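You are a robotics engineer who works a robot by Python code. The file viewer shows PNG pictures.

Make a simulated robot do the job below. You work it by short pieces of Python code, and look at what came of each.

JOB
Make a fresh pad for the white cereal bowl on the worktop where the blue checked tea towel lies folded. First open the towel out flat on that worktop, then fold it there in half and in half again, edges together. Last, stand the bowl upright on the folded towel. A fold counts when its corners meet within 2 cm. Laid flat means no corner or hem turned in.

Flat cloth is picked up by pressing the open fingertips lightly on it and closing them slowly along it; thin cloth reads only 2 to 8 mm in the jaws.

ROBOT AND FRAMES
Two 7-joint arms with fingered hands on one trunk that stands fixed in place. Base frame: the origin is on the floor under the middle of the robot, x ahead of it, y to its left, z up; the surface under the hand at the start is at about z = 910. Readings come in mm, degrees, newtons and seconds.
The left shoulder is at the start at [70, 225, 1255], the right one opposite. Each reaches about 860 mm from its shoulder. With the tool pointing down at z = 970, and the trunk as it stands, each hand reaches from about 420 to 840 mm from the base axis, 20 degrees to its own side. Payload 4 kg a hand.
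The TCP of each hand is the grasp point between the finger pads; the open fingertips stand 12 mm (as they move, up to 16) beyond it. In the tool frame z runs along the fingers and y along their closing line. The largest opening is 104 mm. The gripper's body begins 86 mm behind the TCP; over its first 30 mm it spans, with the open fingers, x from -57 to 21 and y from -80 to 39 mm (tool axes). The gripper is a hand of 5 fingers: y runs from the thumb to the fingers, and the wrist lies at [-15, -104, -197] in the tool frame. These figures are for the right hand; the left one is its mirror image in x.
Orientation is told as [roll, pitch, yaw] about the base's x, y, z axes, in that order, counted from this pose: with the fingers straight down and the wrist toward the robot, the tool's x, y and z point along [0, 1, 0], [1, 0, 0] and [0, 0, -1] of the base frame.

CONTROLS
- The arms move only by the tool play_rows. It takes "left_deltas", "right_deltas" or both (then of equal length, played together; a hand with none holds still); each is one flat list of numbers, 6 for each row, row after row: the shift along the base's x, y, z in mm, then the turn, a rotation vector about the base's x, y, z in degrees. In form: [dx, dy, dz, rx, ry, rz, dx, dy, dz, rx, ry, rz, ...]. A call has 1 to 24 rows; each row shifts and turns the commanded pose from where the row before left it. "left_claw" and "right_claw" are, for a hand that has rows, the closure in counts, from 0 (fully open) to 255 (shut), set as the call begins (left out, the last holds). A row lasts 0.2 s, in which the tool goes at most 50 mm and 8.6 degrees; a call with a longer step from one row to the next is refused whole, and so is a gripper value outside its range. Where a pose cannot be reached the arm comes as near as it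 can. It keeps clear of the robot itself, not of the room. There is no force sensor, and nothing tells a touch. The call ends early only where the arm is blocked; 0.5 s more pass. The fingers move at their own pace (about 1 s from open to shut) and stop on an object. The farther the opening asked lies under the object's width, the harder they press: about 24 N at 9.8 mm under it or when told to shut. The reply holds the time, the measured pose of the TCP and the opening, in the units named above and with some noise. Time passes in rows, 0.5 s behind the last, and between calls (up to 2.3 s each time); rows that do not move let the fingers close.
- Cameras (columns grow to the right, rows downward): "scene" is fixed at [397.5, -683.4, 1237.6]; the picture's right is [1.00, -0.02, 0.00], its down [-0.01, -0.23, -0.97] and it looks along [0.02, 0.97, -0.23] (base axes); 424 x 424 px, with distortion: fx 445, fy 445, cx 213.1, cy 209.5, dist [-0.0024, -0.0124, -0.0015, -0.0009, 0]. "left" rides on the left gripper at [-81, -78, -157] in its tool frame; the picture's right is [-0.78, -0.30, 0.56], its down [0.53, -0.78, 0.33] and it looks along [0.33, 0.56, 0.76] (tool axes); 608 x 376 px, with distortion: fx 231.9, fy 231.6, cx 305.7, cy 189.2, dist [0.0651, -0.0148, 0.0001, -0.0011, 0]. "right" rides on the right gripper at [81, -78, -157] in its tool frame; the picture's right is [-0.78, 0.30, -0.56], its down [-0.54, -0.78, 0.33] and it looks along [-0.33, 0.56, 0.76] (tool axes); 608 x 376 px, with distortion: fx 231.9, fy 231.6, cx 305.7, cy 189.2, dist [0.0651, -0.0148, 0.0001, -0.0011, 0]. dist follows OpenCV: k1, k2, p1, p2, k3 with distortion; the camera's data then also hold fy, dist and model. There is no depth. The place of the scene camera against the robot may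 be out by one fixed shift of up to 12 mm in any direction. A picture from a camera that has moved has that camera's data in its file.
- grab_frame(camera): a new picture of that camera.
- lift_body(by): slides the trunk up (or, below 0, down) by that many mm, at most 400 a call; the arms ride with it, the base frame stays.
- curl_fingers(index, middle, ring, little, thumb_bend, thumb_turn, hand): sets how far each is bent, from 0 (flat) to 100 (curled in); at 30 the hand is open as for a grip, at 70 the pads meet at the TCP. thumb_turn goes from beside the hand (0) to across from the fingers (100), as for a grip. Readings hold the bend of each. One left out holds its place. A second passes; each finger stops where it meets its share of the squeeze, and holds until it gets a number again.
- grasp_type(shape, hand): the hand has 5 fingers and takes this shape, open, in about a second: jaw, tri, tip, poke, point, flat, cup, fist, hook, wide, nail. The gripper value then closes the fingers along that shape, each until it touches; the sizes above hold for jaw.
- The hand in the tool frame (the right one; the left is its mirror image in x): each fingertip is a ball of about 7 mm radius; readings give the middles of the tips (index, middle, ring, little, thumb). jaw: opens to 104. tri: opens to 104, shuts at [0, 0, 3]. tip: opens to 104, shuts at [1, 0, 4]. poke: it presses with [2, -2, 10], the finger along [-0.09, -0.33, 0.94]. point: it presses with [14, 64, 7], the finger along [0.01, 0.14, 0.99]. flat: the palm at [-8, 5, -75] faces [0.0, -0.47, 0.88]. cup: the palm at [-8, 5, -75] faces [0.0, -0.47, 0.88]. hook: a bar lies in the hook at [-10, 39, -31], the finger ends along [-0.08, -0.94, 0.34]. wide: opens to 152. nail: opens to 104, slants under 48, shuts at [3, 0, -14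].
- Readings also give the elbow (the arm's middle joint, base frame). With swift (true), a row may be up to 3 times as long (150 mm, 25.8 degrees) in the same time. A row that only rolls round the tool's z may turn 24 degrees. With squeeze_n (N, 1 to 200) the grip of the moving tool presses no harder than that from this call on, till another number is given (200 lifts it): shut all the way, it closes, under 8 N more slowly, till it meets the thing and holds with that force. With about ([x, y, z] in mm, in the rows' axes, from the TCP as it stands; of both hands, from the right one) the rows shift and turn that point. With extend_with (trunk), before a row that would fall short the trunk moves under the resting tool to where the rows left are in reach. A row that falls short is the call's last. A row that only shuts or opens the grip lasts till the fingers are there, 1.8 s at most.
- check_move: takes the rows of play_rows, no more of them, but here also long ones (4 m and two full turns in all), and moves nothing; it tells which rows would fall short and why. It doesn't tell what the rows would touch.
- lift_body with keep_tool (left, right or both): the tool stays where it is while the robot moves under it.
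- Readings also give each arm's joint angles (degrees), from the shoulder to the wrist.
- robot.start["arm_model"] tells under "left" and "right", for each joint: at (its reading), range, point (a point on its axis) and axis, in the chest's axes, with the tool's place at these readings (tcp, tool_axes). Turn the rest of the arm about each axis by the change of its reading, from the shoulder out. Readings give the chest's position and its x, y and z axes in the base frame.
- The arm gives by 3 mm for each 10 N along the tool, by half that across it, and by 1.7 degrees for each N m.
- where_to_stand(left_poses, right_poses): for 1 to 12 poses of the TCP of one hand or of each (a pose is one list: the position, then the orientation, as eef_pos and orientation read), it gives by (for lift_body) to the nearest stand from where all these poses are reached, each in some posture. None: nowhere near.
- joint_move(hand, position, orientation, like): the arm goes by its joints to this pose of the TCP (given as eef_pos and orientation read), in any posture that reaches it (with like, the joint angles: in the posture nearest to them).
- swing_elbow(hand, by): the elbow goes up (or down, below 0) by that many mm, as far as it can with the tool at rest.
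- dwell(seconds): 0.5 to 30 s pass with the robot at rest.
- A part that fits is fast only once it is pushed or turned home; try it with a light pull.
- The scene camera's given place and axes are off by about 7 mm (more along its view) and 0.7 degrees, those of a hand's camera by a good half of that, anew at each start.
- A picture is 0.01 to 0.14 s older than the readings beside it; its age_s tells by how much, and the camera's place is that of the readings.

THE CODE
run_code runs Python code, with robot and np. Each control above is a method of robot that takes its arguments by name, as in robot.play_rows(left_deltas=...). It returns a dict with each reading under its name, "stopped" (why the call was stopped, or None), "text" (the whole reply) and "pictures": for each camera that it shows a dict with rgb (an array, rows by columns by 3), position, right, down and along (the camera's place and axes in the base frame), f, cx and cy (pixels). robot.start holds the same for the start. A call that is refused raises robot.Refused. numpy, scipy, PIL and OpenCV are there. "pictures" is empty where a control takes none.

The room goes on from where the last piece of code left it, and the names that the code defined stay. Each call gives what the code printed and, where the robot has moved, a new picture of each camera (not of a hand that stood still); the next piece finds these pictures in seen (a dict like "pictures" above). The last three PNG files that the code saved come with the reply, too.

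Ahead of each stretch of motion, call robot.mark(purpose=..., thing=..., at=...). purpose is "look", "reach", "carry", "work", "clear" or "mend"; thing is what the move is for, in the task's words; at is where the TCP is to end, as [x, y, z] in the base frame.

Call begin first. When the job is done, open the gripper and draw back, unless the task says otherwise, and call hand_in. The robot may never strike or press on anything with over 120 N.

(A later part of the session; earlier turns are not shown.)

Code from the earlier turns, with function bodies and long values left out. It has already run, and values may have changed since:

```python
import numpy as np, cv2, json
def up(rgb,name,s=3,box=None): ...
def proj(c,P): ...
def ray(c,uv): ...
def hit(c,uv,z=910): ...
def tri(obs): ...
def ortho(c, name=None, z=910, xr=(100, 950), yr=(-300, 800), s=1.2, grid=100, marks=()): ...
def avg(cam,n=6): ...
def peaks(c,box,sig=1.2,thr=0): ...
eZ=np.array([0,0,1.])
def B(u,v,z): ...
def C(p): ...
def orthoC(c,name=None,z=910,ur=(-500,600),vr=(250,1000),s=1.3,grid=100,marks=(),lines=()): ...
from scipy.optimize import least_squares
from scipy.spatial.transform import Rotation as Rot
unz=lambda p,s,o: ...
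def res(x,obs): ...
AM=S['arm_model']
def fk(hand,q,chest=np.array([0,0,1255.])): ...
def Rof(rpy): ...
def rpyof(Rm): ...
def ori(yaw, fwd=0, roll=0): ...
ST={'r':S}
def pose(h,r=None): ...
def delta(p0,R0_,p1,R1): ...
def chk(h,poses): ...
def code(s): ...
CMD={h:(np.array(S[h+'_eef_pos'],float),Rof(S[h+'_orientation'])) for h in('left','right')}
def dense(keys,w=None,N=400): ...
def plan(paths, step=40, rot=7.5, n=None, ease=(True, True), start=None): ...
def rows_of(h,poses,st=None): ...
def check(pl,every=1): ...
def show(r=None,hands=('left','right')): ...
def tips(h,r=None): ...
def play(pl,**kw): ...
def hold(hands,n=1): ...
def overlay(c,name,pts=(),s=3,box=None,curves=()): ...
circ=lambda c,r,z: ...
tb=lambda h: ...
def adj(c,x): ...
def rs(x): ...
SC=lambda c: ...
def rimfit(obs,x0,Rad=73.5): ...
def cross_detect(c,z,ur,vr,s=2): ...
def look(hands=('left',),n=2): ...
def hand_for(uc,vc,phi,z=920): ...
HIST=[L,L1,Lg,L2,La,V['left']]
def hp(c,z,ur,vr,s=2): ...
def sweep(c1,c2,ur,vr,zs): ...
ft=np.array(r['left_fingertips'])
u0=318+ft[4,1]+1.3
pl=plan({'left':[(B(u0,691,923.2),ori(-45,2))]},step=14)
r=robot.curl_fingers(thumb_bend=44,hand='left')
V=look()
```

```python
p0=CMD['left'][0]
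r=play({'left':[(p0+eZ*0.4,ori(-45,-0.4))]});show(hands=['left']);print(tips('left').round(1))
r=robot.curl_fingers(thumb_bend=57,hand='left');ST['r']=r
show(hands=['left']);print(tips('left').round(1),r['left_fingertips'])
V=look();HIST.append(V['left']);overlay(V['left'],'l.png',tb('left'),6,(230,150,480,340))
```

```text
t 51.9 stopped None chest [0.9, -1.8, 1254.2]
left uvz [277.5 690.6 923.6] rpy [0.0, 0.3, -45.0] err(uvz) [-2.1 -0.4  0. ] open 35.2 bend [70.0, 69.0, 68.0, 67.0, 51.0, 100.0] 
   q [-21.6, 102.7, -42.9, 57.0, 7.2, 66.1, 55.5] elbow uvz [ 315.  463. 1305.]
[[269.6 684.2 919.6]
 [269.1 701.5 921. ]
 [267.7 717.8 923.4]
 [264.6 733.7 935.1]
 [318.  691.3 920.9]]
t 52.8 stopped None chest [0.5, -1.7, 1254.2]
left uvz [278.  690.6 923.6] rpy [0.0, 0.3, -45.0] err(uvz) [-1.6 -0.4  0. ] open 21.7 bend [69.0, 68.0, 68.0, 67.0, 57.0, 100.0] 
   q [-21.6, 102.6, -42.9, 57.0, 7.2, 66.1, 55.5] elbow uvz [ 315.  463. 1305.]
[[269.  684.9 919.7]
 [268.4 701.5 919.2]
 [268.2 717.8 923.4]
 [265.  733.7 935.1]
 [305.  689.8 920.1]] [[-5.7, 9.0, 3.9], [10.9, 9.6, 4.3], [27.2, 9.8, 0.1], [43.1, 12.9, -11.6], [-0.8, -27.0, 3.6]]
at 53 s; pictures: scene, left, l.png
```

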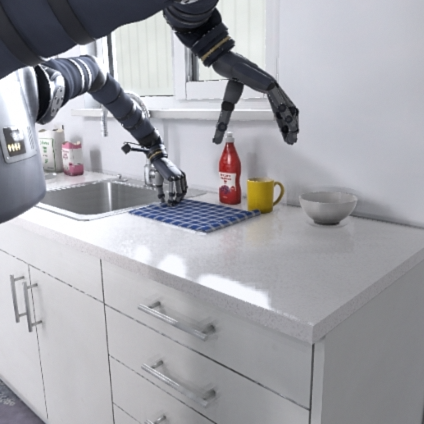

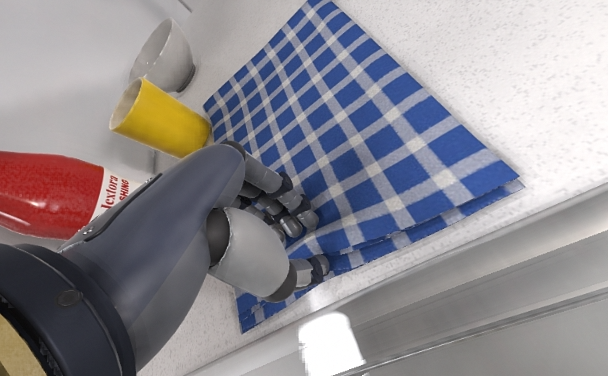

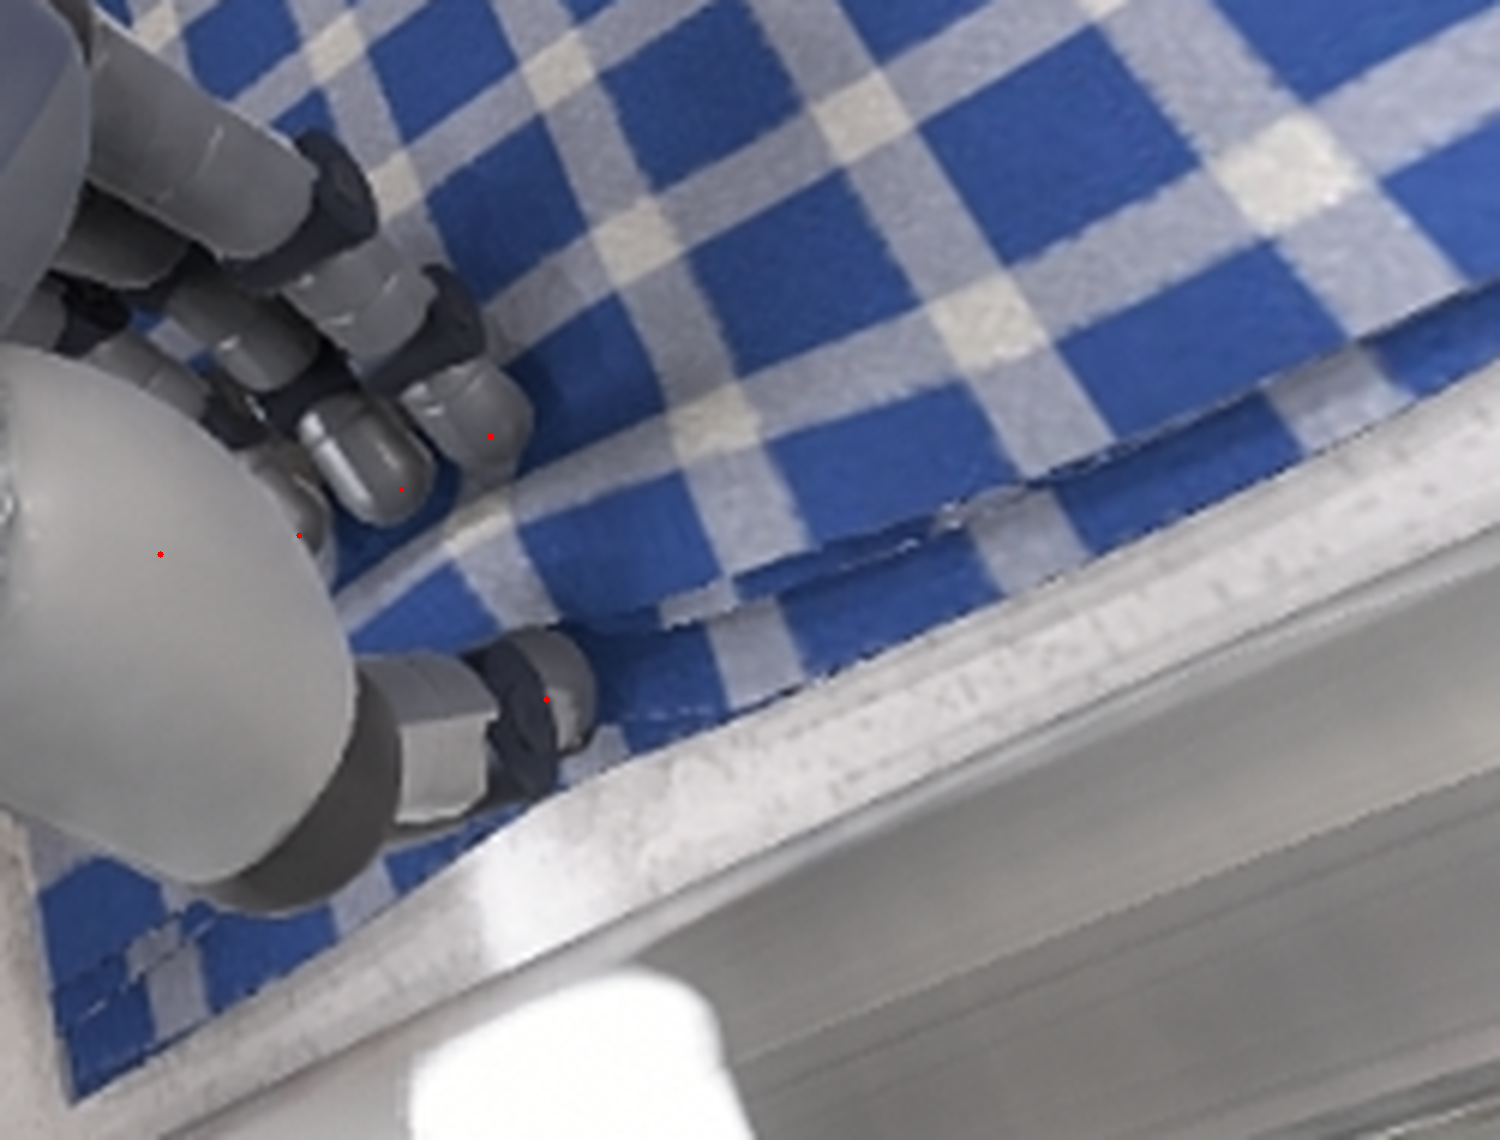

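```python
robot.mark(purpose='reach',thing='tea towel, top pair of layers at the open end',at=[float(x) for x in CMD['left'][0]])
p0=CMD['left'][0]
r=play({'left':[(p0+eZ*0.9,ori(-45,-1.8))]})
r=robot.curl_fingers(thumb_bend=65,hand='left');ST['r']=r
show(hands=['left']);print(tips('left').round(1),r['left_fingertips'])
V=look();HIST.append(V['left']);overlay(V['left'],'l.png',tb('left'),6,(230,150,480,340))
```

```text
t 54.2 stopped None chest [0.5, -1.7, 1254.2]
left uvz [278.  690.6 923.9] rpy [0.2, 1.6, -44.9] err(uvz) [-1.6 -0.4 -0.6] open 10.3 bend [69.0, 68.0, 68.0, 67.0, 65.0, 100.0] 
   q [-21.8, 103.6, -43.1, 58.2, 7.0, 64.7, 55.9] elbow uvz [ 312.  464. 1310.]
[[269.1 684.9 919.7]
 [268.6 701.5 919.4]
 [268.3 717.8 923.6]
 [264.9 733.6 935.3]
 [293.9 691.5 921.1]] [[-5.7, 9.0, 3.9], [10.9, 9.6, 4.3], [27.2, 9.8, 0.1], [43.1, 12.9, -11.6], [1.0, -15.8, 3.2]]
at 54 s; pictures: scene, left, l.png
```

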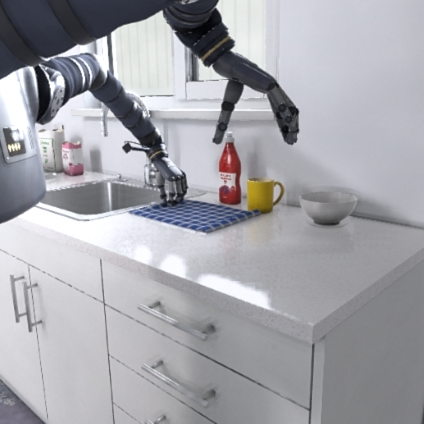

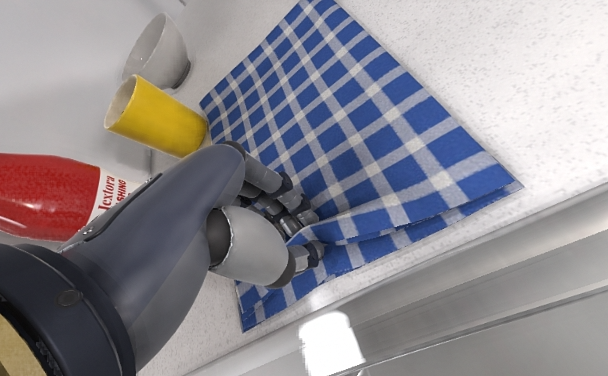

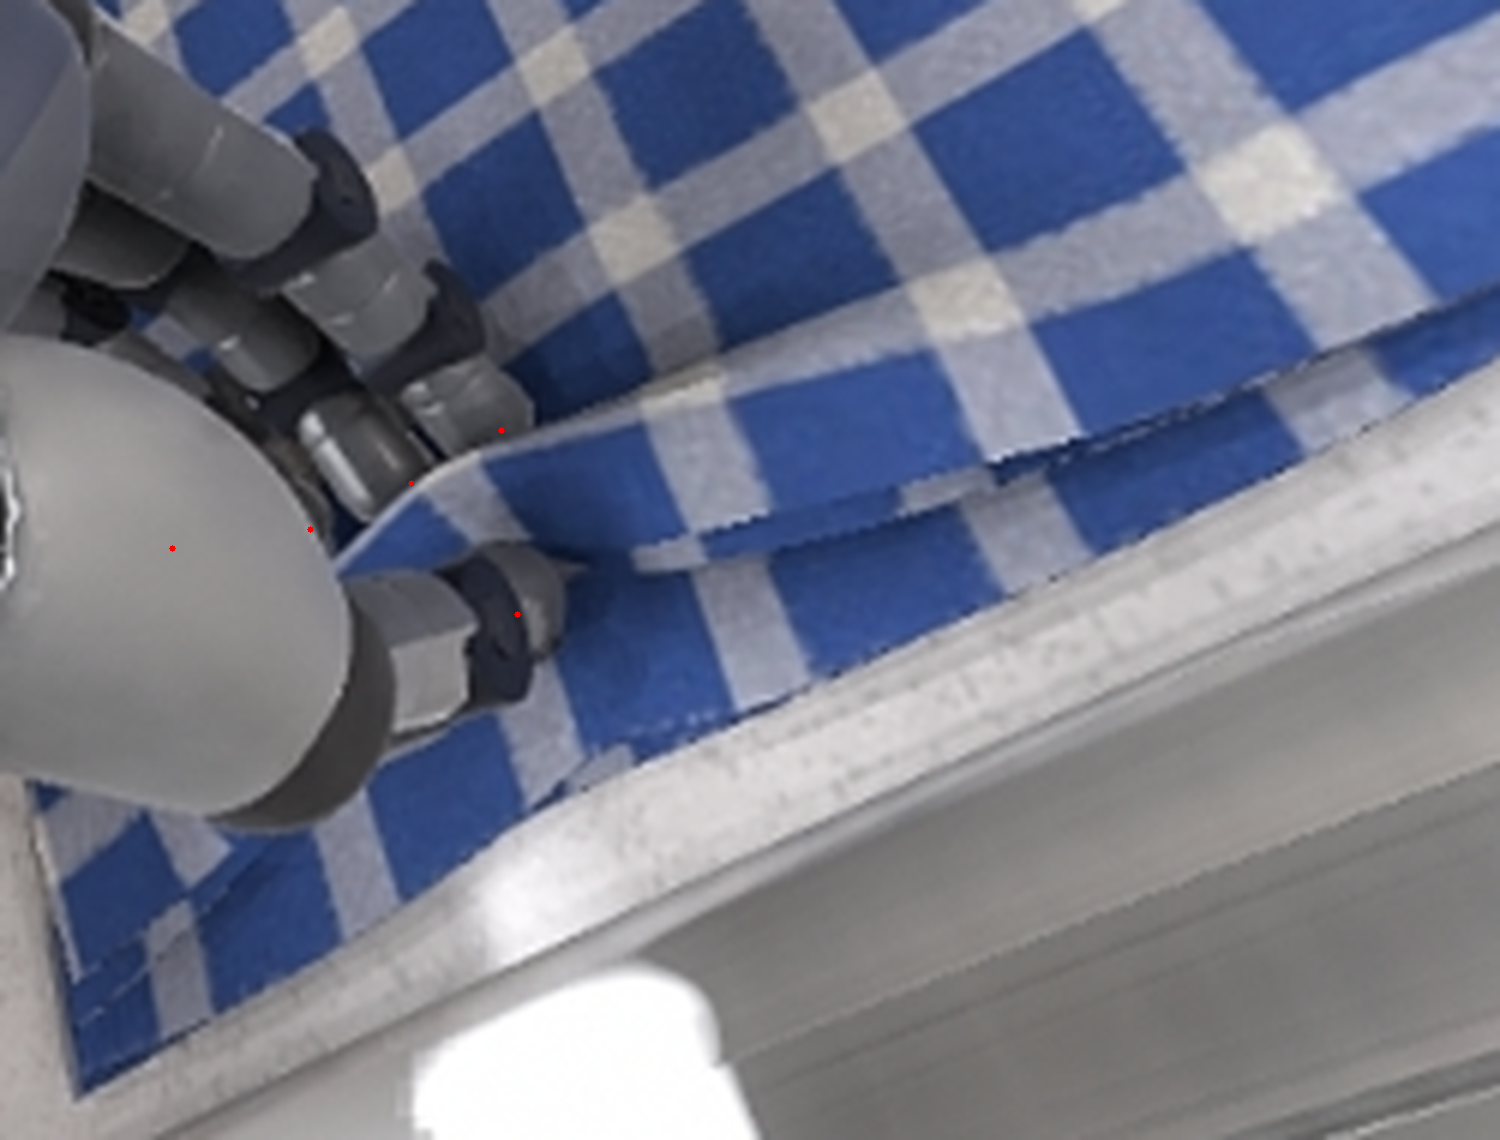

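```python
p0,Rc=CMD['left']
r=play({'left':[(p0+eZ*0.6,Rc)]*2},left_claw=255);print(r['left_opening'],r['left_fingertips'])
robot.mark(purpose='work',thing='tea towel, open the outer fold',at=[float(x) for x in B(-300,690,930)])
pl=plan({'left':[(B(276,691,960),ori(-45,0)),(B(255,691,1020),ori(-45,0))]},step=18)
r=play(pl);show(hands=['left'])
V=look();HIST.append(V['left']);up(V['left']['rgb'],'l.png',2.5);up(V['scene']['rgb'],'s.png',9,(110,140,270,245))
```

```text
0.0 [[-7.0, 4.3, 3.9], [10.7, 3.5, 4.6], [28.0, 0.0, 1.1], [42.9, 0.7, -12.5], [0.0, -13.4, 3.9]]
t 57.2 stopped None chest [-1.1, -0.2, 1253.8]
left uvz [ 256.5  689.1 1019.2] rpy [0.2, -0.1, -44.7] err(uvz) [ 1.5 -1.9 -0.8] open 0.0 bend [69.0, 71.0, 72.0, 72.0, 70.0, 100.0] 
   q [-14.3, 117.8, -53.7, 67.1, 16.2, 68.9, 56.4] elbow uvz [ 289.  454. 1385.]
at 57 s; pictures: scene, left, l.png, s.png
```

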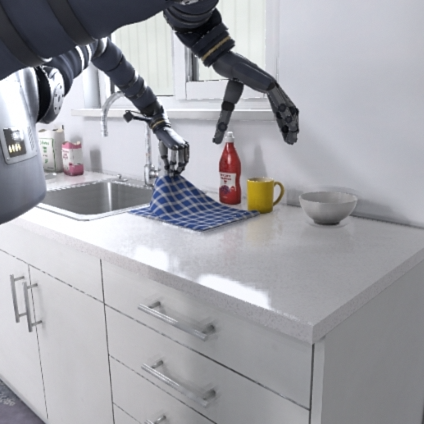

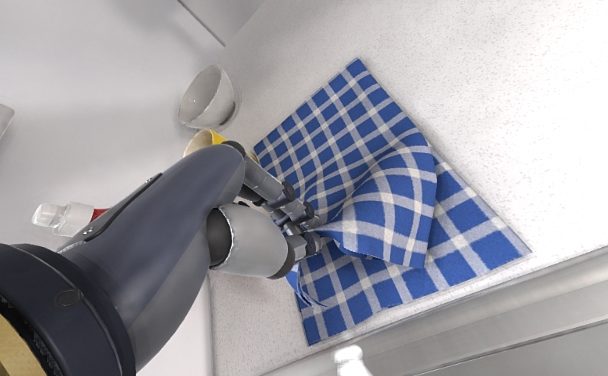

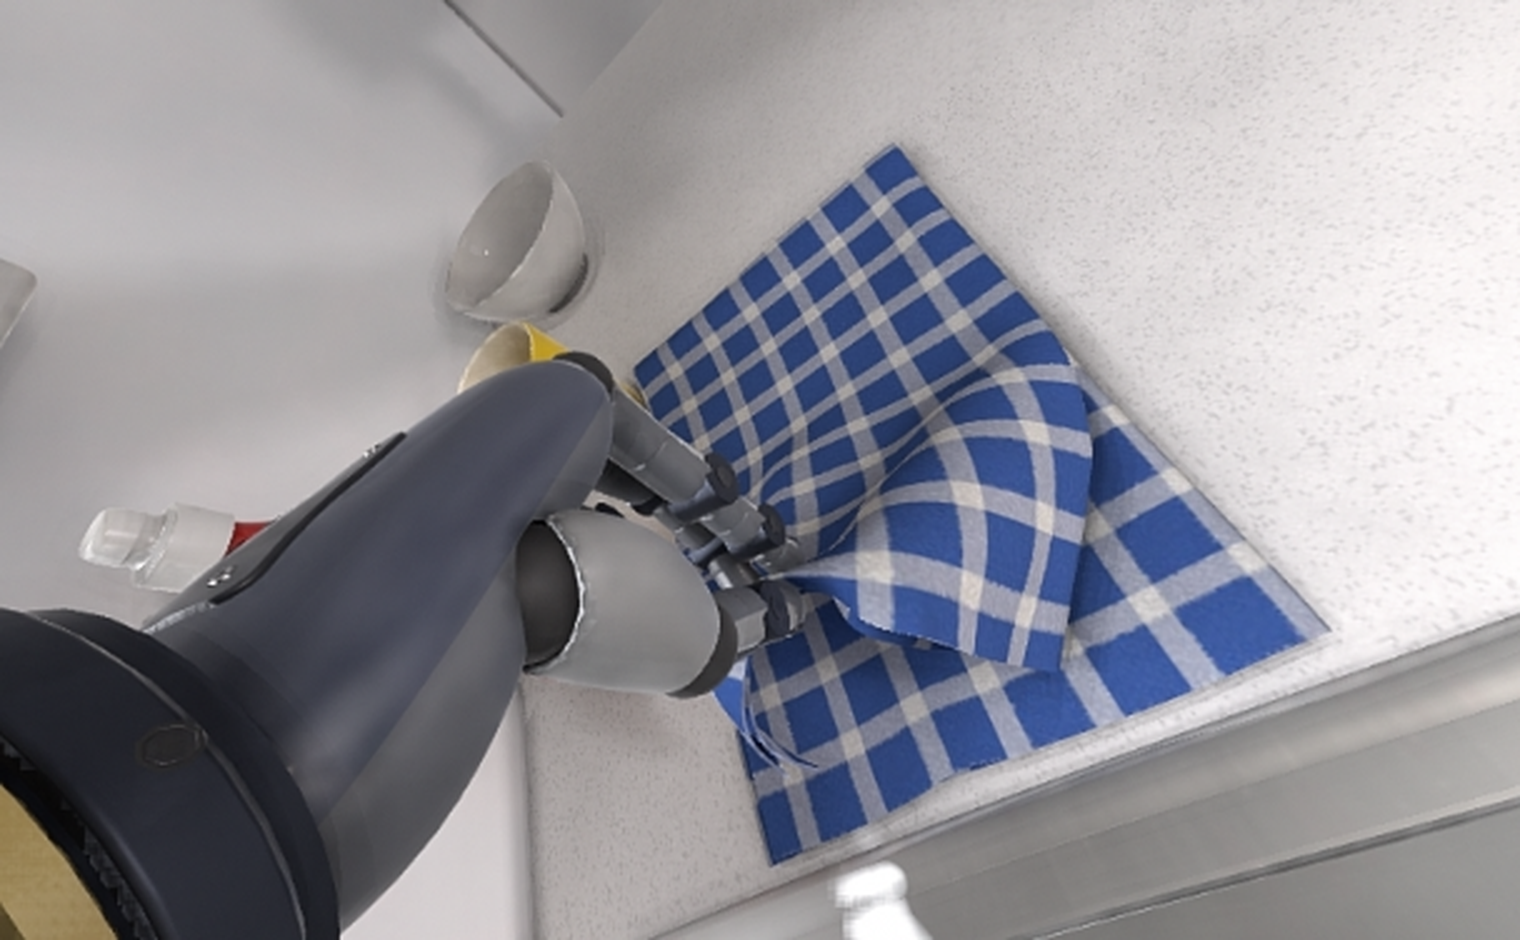

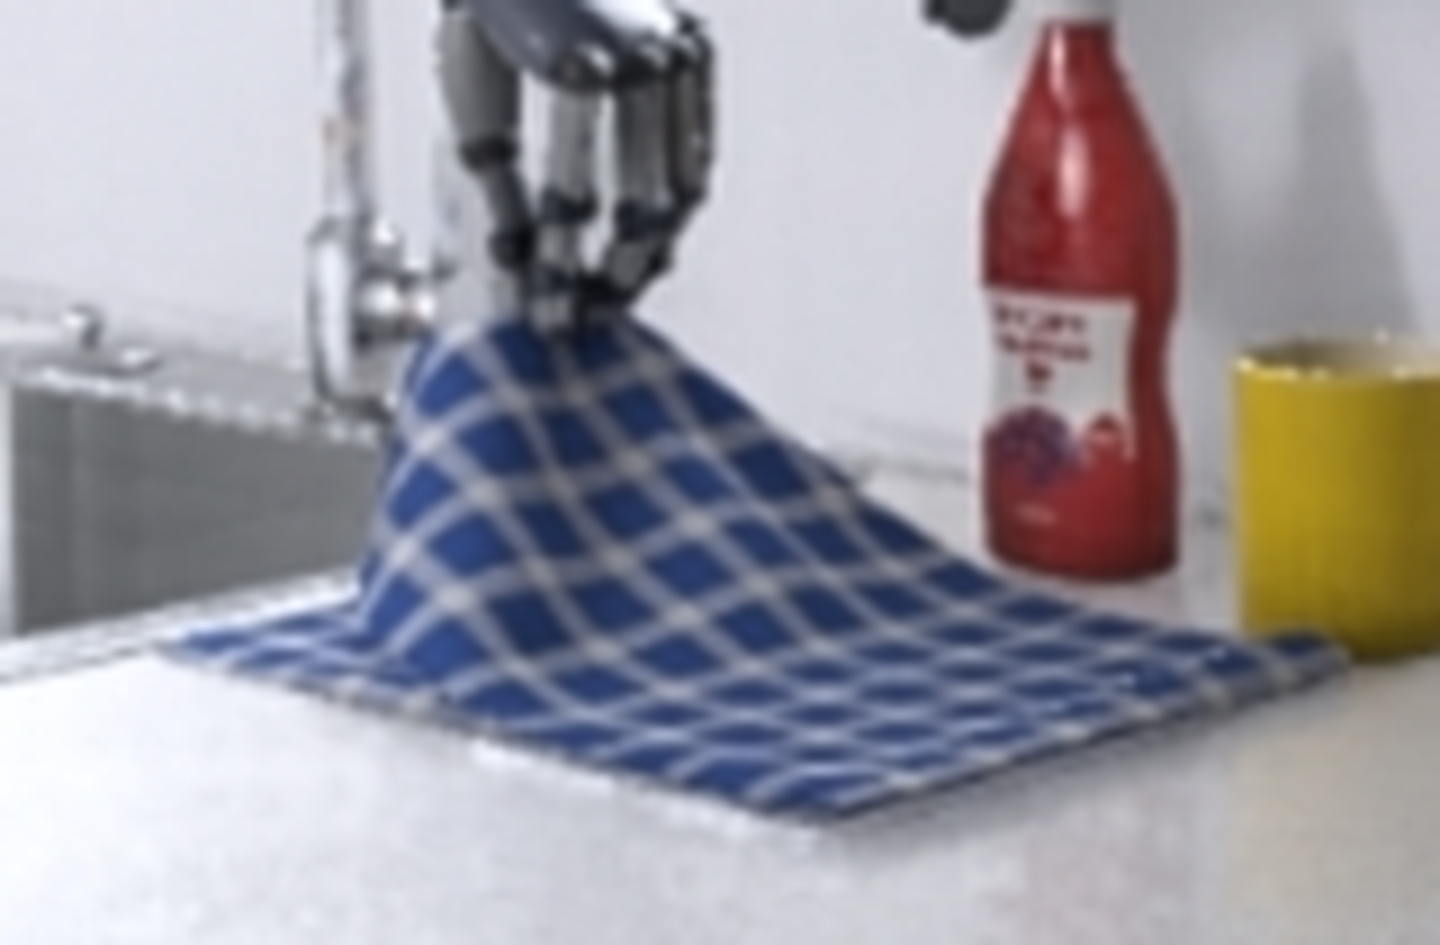

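```python
def arc(a,rad=288,uc=-3,v=688,zc=918): return B(uc+rad*np.cos(np.radians(a)),v,zc+rad*np.sin(np.radians(a)))
for pf in (0,-15,-25):
    keys=[(arc(a),ori(-45,pf*min(1,max(0,(a-40)/80)))) for a in (40,60,80,100,120,140,158)]+[(B(-300,685,935),ori(-45,pf))]
    pl=plan({'left':keys},step=40);print(pf,len(pl['left']),check(pl))
```

```text
0 22 every row is in reach
left fingertips at the last pose, as now bent (base frame): [[695.0, 264.0, 929.0], [707.0, 276.0, 930.0], [716.0, 292.0, 934.0], [728.0, 301.0, 946.0], [690.0, 278.0, 930.0]]
-15 22 every row is in reach
left fingertips at the last pose, as now bent (base frame): [[694.0, 265.0, 928.0], [706.0, 277.0, 929.0], [716.0, 292.0, 935.0], [730.0, 299.0, 946.0], [689.0, 279.0, 933.0]]
-25 22 every row is in reach
left fingertips at the last pose, as now bent (base frame): [[693.0, 265.0, 928.0], [705.0, 277.0, 929.0], [716.0, 292.0, 935.0], [731.0, 298.0, 945.0], [689.0, 279.0, 935.0]]
at 57 s; pictures: scene
```

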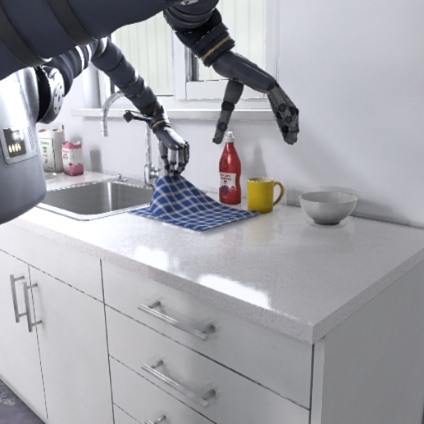

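```python
pf=-25
keys=[(arc(a),ori(-45,pf*min(1,max(0,(a-40)/80)))) for a in (40,60,80,100,120,138)]
pl=plan({'left':keys},step=36);r=play(pl);show(hands=['left'])
V=look();HIST.append(V['left']);up(V['left']['rgb'],'l.png',2.5);up(V['scene']['rgb'],'s.png',6,(110,100,360,280))
```

```text
t 61.5 stopped None chest [-0.8, -0.3, 1253.5]
left uvz [-219.2  686.2 1109. ] rpy [0.2, 25.0, -44.7] err(uvz) [-2.2 -1.8 -1.7] open 0.0 bend [69.0, 71.0, 72.0, 72.0, 70.0, 100.0] 
   q [-65.6, 146.8, 50.6, 53.6, -51.9, 73.1, 145.1] elbow uvz [  44.  515. 1360.]
at 62 s; pictures: scene, left, l.png, s.png
```

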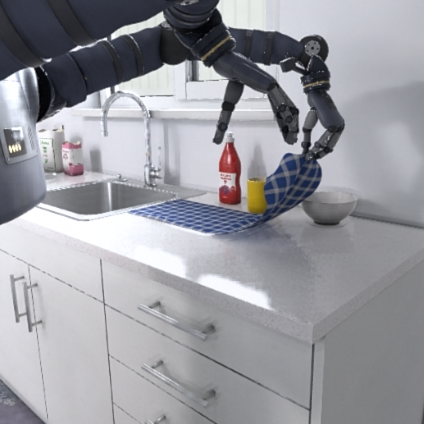

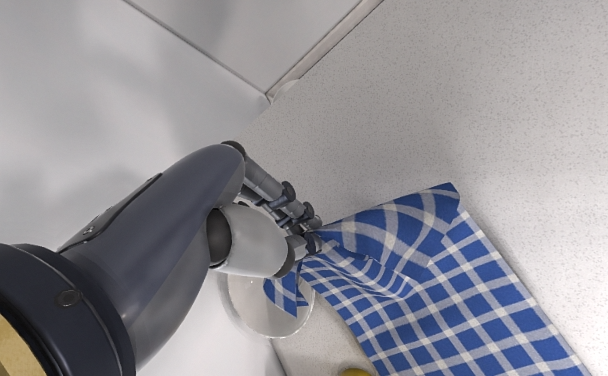

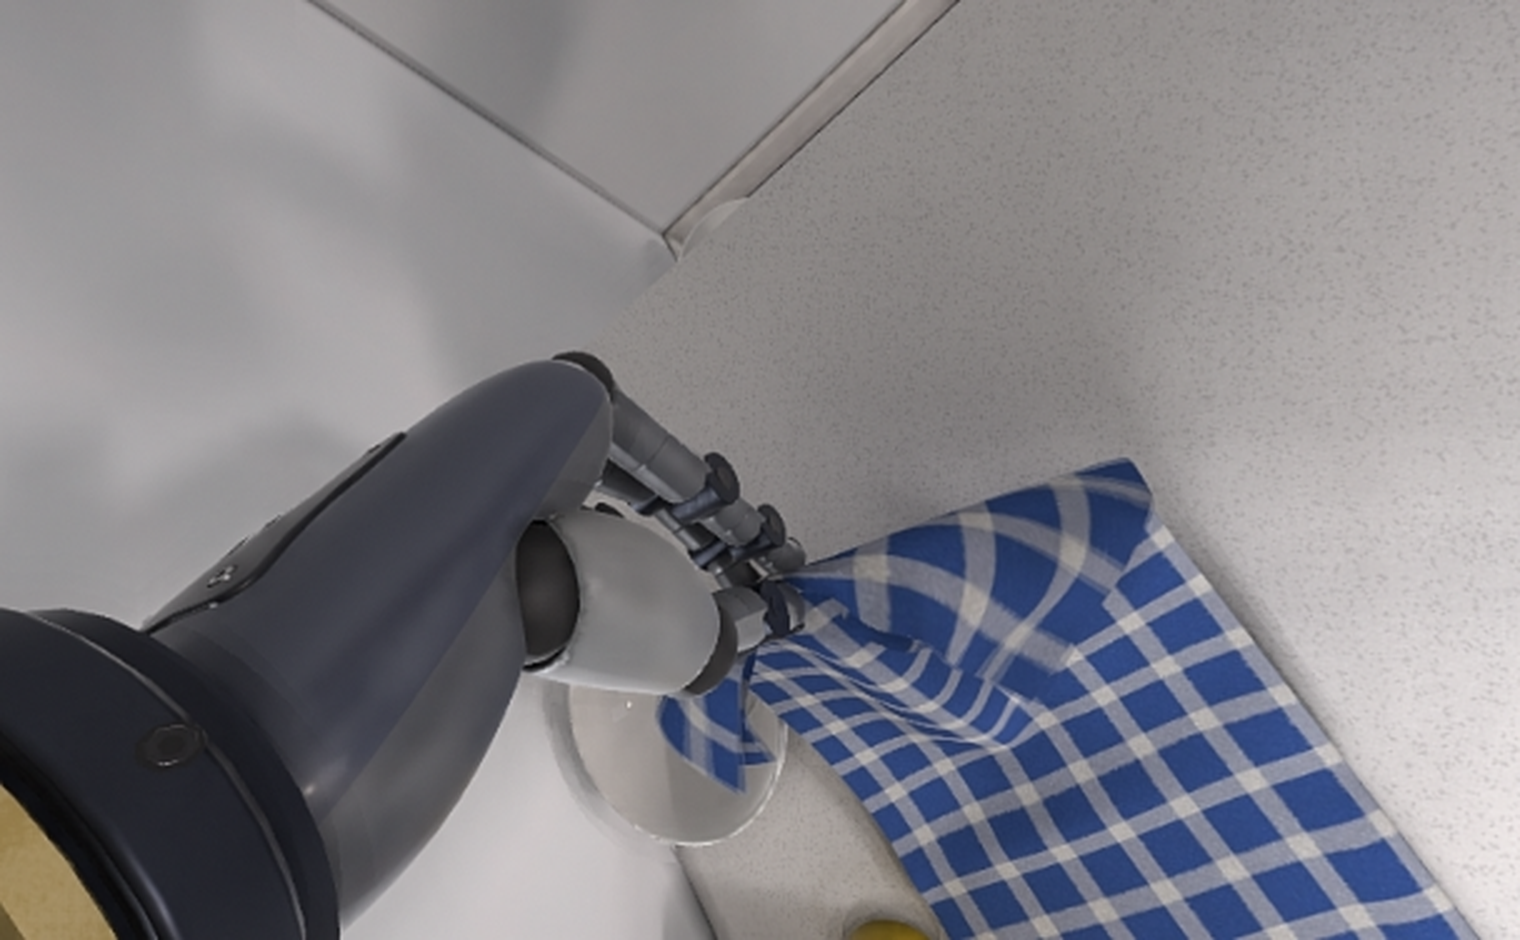

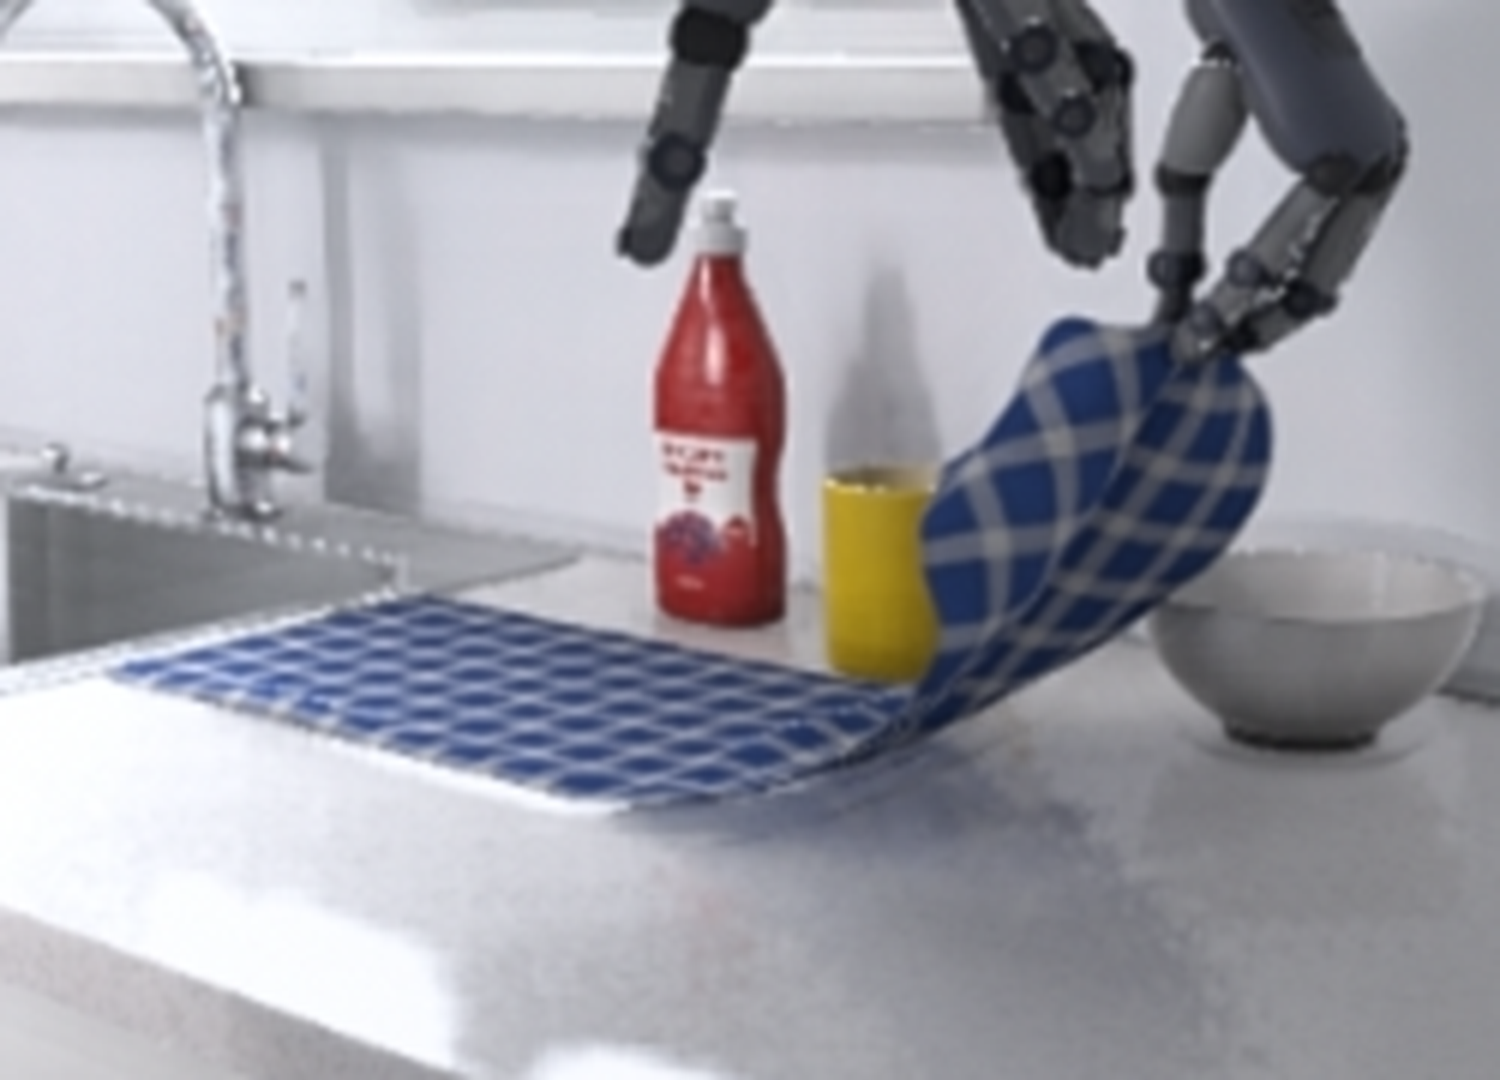

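```python
keys=[(arc(156,292,v=686),ori(-45,-25)),(B(-306,684,938),ori(-45,-16))]
pl=plan({'left':keys},step=40);print(check(pl));r=play(pl);show(hands=['left'])
V=look();HIST.append(V['left']);up(V['left']['rgb'],'l.png',2.5);up(V['scene']['rgb'],'s.png',6,(110,130,370,290))
```

```text
left hand would fall short: row 1, 2, 3, 4, 5, 6 (row 1: joint 1, 2 at its end (1 is at the shoulder); short by 8.0 mm and 0.0 degrees; another posture of the arm reaches the last pose; with extend_with the robot looks for a place from which the rows are in reach)
left fingertips at the last pose, as now bent (base frame): [[697.0, 260.0, 931.0], [709.0, 271.0, 932.0], [719.0, 287.0, 938.0], [733.0, 294.0, 949.0], [693.0, 274.0, 936.0]]
t 62.5 stopped None chest [0.2, 0.2, 1253.9]
left uvz [-220.   684.7 1105.5] rpy [0.2, 24.8, -44.7] err(uvz) [ 86.    0.7 167.5] open 0.0 bend [69.0, 71.0, 72.0, 72.0, 70.0, 100.0] 
   q [-66.0, 147.0, 50.4, 53.7, -51.7, 72.3, 145.3] elbow uvz [  41.  514. 1357.]
at 63 s; pictures: scene, left, l.png, s.png
```

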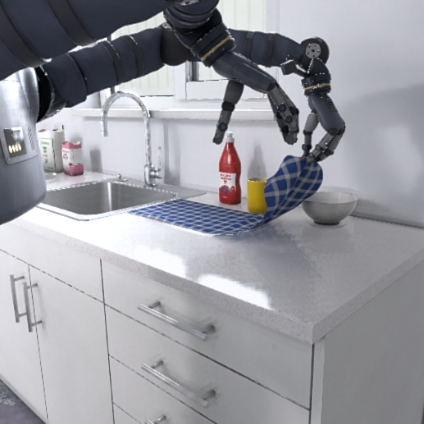

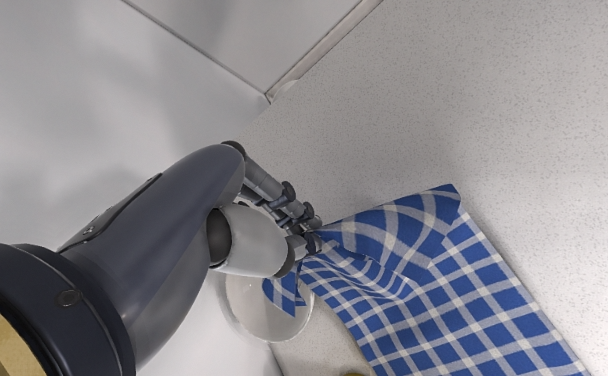

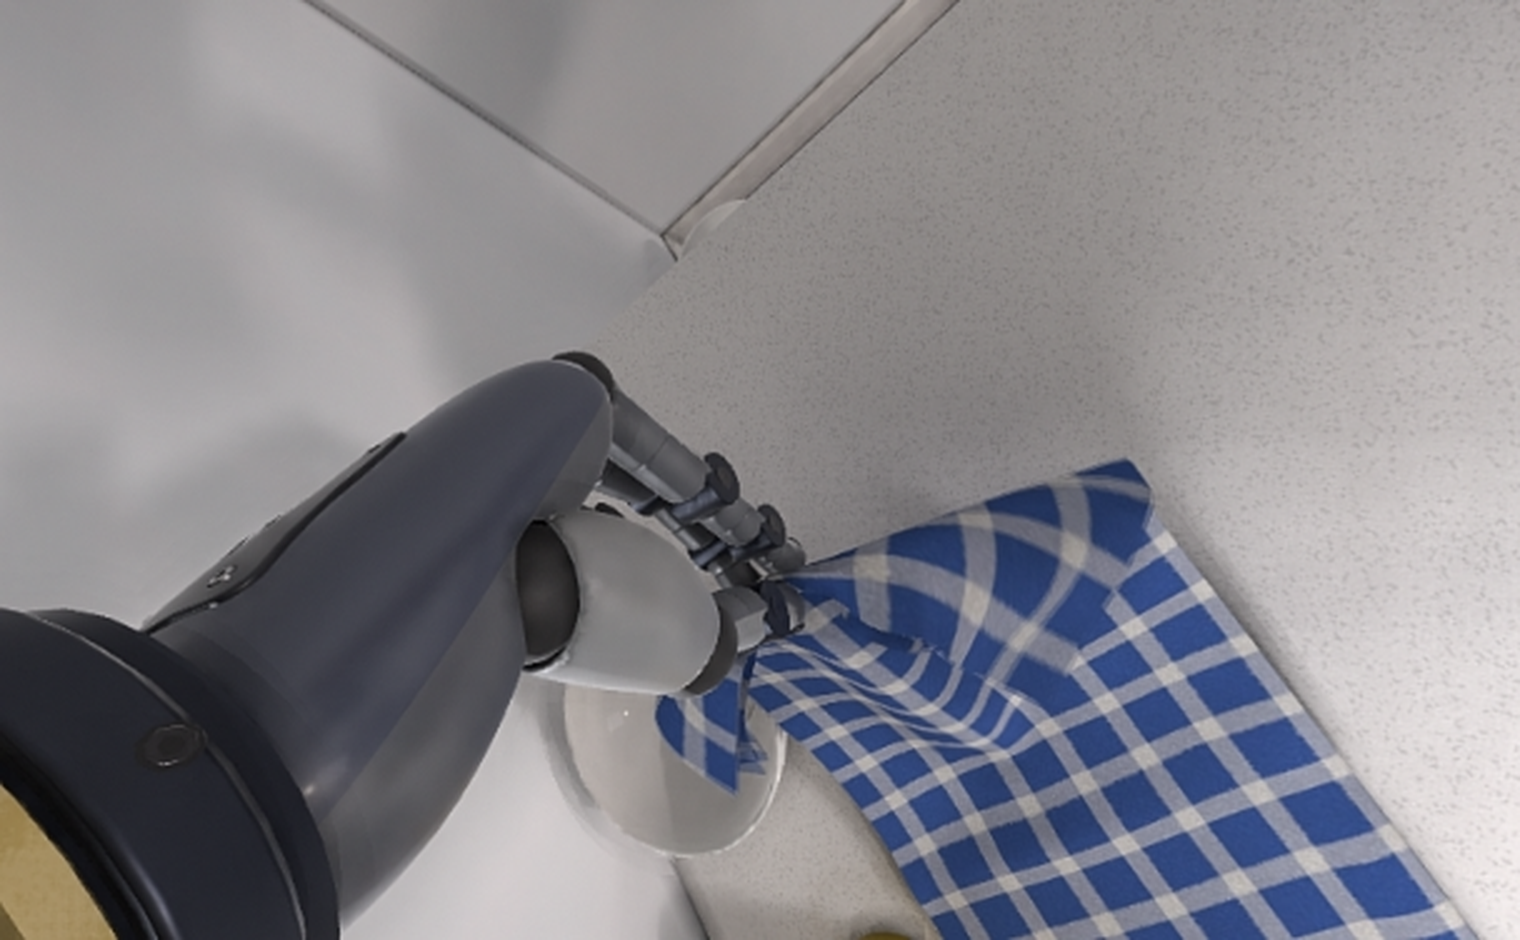

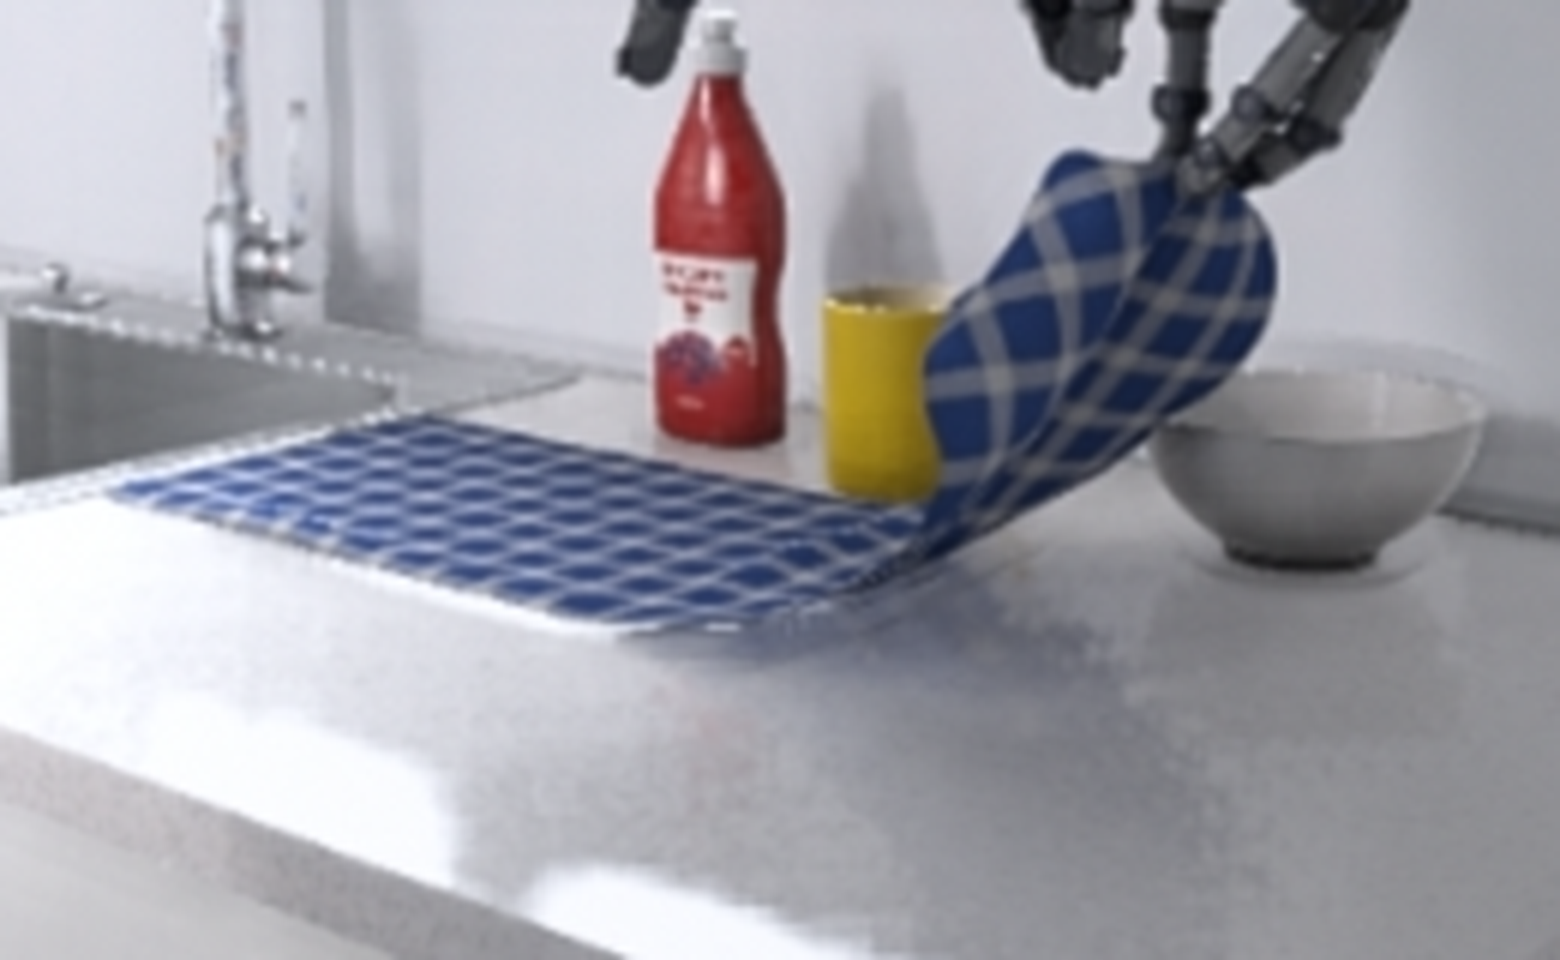

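```python
CMD['left']=(pose('left')[0]+B(1.7,1.5,1),ori(-45,-25))
def play(pl,**kw):
    n=len(next(iter(pl.values())));k=int(np.ceil(n/24));b=np.linspace(0,n,k+1).round().astype(int)
    for i in range(k):
        a={h+'_deltas':rows_of(h,v[b[i]:b[i+1]]) for h,v in pl.items()}
        r=robot.play_rows(**a,**kw);ST['r']=r
        for h,v in pl.items(): CMD[h]=v[b[i+1]-1]
        bad=r['stopped'] or any(np.linalg.norm(pose(h,r)[0]-CMD[h][0])>14 for h in pl)
        if bad:
            print('STOPPED/SHORT',r['stopped']);print(r['text'])
            for h in pl: CMD[h]=pose(h,r)
            raise RuntimeError('short')
    return r
def go(pl,**kw):
    s=check(pl)
    if not s.startswith('every'): raise RuntimeError(s)
    return play(pl,**kw)
def ik(h,p,Rm,q0,cz=1255,wq=0.02,qpref=None):
    rg=np.array(AM[h]['range']);q0=np.clip(np.array(q0,float),rg[:,0]+.01,rg[:,1]-.01);qp=q0 if qpref is None else np.array(qpref)
    def f(q):
        t,Rt,_=fk(h,q,np.array([0,0,cz]));return np.r_[t-p,np.degrees(Rot.from_matrix(Rt@Rm.T).as_rotvec())*4,(q-qp)*wq]
    o=least_squares(f,q0,bounds=(rg[:,0],rg[:,1]));return o.x,np.linalg.norm(o.fun[:6]),np.min(np.minimum(o.x-rg[:,0],rg[:,1]-o.x))
print(ST['r']['text'][:600])
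q=ST['r']['left_joint angles']
for cz in (1255,1155,1100,1050):
    for pf in (-10,0,10,20):
        for yw in (-45,-60):
            qq,e,m=ik('left',B(-306,680,938),ori(yw,pf),q,cz);print(cz,pf,yw,round(e,1),qq.round())
```

```text
t: 62.5
left_eef_pos: [639.7, 328.6, 1105.5]
left_orientation: [0.2, 24.8, -44.7]
left_opening: 0.0
left_shape: jaw
left_bend: [69.0, 71.0, 72.0, 72.0, 70.0, 100.0]
left_fingertips: [[-7.1, 3.6, 5.1], [10.1, 3.8, 3.8], [27.9, -1.3, 0.5], [42.9, 0.7, -12.5], [0.1, -10.2, 4.1]]
left_joint angles: [-66.0, 147.0, 50.4, 53.7, -51.7, 72.3, 145.3]
left_elbow: [334.7, 392.9, 1357.4]
left hand out of reach, approached as far as the arm can: row 1 (row 1: joint 1, 2 at its end (1 is at the shoulder); short by 7.0 mm and 0.0 degrees)
right_eef_pos: [481.8, 70.2, 1170.6]
right_orientation: [0.1, 0.0, -0.1
1255 -10 -45 67.2 [-66. 147.  27.  76. -26.  23. 133.]
1255 -10 -60 75.7 [-66. 147.  27.  74. -16.  28. 111.]
1255 0 -45 55.7 [-66. 147.  23.  76.   4.  18. 105.]
1255 0 -60 68.3 [-66. 147.  23.  74.   8.  27.  89.]
1255 10 -45 50.4 [-66. 147.  19.  78.  43.  19.  69.]
1255 10 -60 66.6 [-66. 147.  18.  75.  33.  30.  68.]
1255 20 -45 52.1 [-66. 147.  14.  79.  70.  26.  44.]
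1255 20 -60 70.8 [-66. 147.  14.  76.  52.  35.  51.]
1155 -10 -45 29.1 [-66. 147.  40.  65. -36.  41. 141.]
1155 -10 -60 39.3 [-66. 147.  39.  63. -28.  46. 121.]
1155 0 -45 12.0 [-66. 147.  34.  64. -18.  36. 126.]
1155 0 -60 27.6 [-66. 147.  33.  62.  -9.  43. 106.]
1155 10 -45 0.1 [-66. 147.  28.  65.   9.  32. 103.]
1155 10 -60 21.2 [-66. 147.  27.  62.  13.  43.  89.]
1155 20 -45 0.1 [-66. 144.  25.  69.  35.  31.  78.]
1155 20 -60 20.9 [-66. 147.  20.  63.  35.  46.  72.]
1100 -10 -45 18.4 [-66. 147.  48.  59. -42.  52. 144.]
1100 -10 -60 29.0 [-66. 147.  47.  58. -35.  56. 125.]
1100 0 -45 0.0 [-66. 147.  44.  58. -28.  46. 133.]
1100 0 -60 15.3 [-66. 147.  41.  56. -18.  53. 114.]
1100 10 -45 0.0 [-66. 140.  45.  65. -21.  37. 125.]
1100 10 -60 6.1 [-66. 147.  34.  54.   3.  52.  99.]
1100 20 -45 0.0 [-66. 136.  43.  70.  -3.  31. 106.]
1100 20 -60 2.5 [-66. 147.  26.  55.  25.  53.  83.]
1050 -10 -45 14.7 [-66. 147.  57.  55. -48.  61. 146.]
1050 -10 -60 25.4 [-66. 147.  56.  53. -41.  64. 128.]
1050 0 -45 0.0 [-66. 145.  55.  56. -40.  55. 140.]
1050 0 -60 10.1 [-66. 147.  50.  50. -26.  61. 119.]
1050 10 -45 0.0 [-66. 138.  56.  64. -35.  45. 135.]
1050 10 -60 0.0 [-66. 146.  44.  49.  -9.  59. 108.]
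1050 20 -45 0.0 [-66. 133.  54.  70. -23.  35. 123.]
1050 20 -60 0.0 [-66. 142.  41.  53.   5.  55.  97.]
at 63 s; pictures: none, as the robot has not moved
```

```python
def lift(by,keep=None):
    kw={'keep_tool':keep} if keep else {}
    z0=ST['r']['chest position'][2]
    r=robot.lift_body(by=by,**kw);ST['r']=r
    dz=r['chest position'][2]-z0
    for h in CMD:
        if keep not in (h,'both'): CMD[h]=(CMD[h][0]+eZ*dz,CMD[h][1])
    return r
r=lift(-155,'left');show()
keys=[(arc(157,292,v=683),ori(-45,-8)),(B(-305,680,938),ori(-45,4))]
pl=plan({'left':keys},step=36);print(check(pl))
```

```text
t 65.5 stopped None chest [0.2, 0.6, 1188.2]
left uvz [-220.9  684.9 1107.2] rpy [0.2, 24.8, -44.7] err(uvz) [-2.6 -1.3  0.7] open 0.0 bend [69.0, 71.0, 72.0, 72.0, 70.0, 100.0] 
   q [-67.0, 146.6, 66.8, 48.3, -62.8, 85.1, 147.1] elbow uvz [  38.  512. 1292.]
right uvz [-288.1  390.5 1102.9] rpy [0.1, 0.0, -0.1] err(uvz) [ 0.5 -0.5 -3.3] open 103.1 bend [30.0, 30.0, 30.0, 30.0, 30.0, 97.0] 
   q [109.2, 8.5, -89.0, 102.9, -107.5, 92.3, -86.0] elbow uvz [-448.   89. 1295.]
left hand would fall short: row 6, 7 (row 6: joint 1, 2 at its end (1 is at the shoulder); short by 18.0 mm and 2.0 degrees; another posture of the arm reaches the last pose; with extend_with the robot looks for a place from which the rows are in reach)
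left fingertips at the last pose, as now bent (base frame): [[695.0, 255.0, 931.0], [707.0, 267.0, 932.0], [716.0, 284.0, 936.0], [727.0, 293.0, 948.0], [690.0, 270.0, 931.0]]
at 66 s; pictures: scene, right
```

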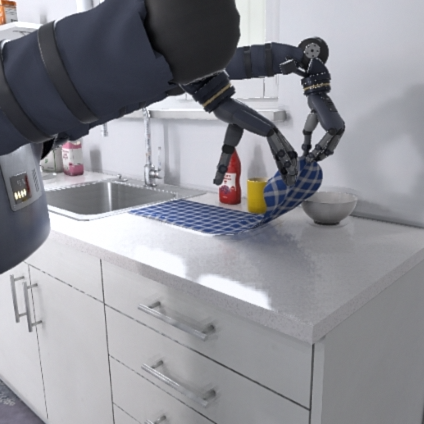

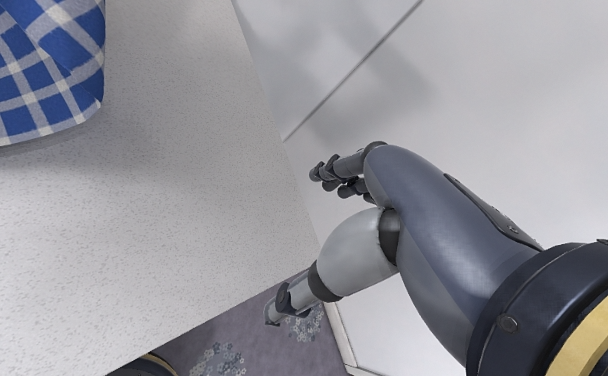

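```python
print(ST['r']['text'][-400:])
keys=[(B(-255,683,1066),ori(-45,-10)),(B(-284,680,1020),ori(-45,5))]
pl=plan({'left':keys},step=30);r=go(pl)
r=lift(-78);show()
pl=plan({'left':[(B(-305,680,938),ori(-45,5))]},step=14);r=go(pl);show(hands=['left'])
V=look(('left','right'));HIST.append(V['left']);up(V['left']['rgb'],'l.png',2.5);up(V['right']['rgb'],'r.png',2.5);up(V['scene']['rgb'],'s.png',6,(110,130,370,290))
```

```text
30.0, 30.0, 30.0, 97.0]
right_fingertips: [[6.0, 57.9, 2.8], [-10.6, 58.2, 4.2], [-28.1, 59.4, -0.3], [-43.2, 57.3, -18.2], [-0.3, -59.4, 1.9]]
right_joint angles: [109.2, 8.5, -89.0, 102.9, -107.5, 92.3, -86.0]
right_elbow: [379.4, -254.1, 1295.2]
trunk travel left (down, up): [-680.0, 260.0]
chest position: [0.2, 0.6, 1188.2]
chest axes: [[1.0, 0.0, 0.0], [0.0, 1.0, -0.0002], [0.0, 0.0002, 1.0]]
t 69.2 stopped None chest [-0.6, -0.2, 1106.8]
left uvz [-283.8  677.   942.4] rpy [0.1, -5.3, -44.8] err(uvz) [ 0.2 -3.   3.8] open 0.0 bend [68.0, 71.0, 72.0, 72.0, 70.0, 100.0] 
   q [-66.4, 137.3, 49.6, 67.6, -34.7, 41.2, 134.3] elbow uvz [  92.  527. 1196.]
right uvz [-289.   389.1 1025. ] rpy [0.1, 0.0, -0.1] err(uvz) [-0.4 -1.9  0.2] open 103.1 bend [30.0, 30.0, 30.0, 30.0, 30.0, 97.0] 
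   q [109.3, 8.6, -88.8, 102.7, -107.4, 92.4, -86.3] elbow uvz [-450.   87. 1220.]
t 70.6 stopped None chest [-0.1, 0.2, 1106.9]
left uvz [-304.8  676.7  940. ] rpy [0.0, -5.2, -44.8] err(uvz) [ 0.2 -3.3  2. ] open 0.0 bend [68.0, 71.0, 72.0, 72.0, 70.0, 100.0] 
   q [-66.9, 141.8, 46.9, 63.7, -29.2, 40.8, 132.0] elbow uvz [  67.  525. 1201.]
at 71 s; pictures: scene, right, left, l.png, r.png, s.png
```

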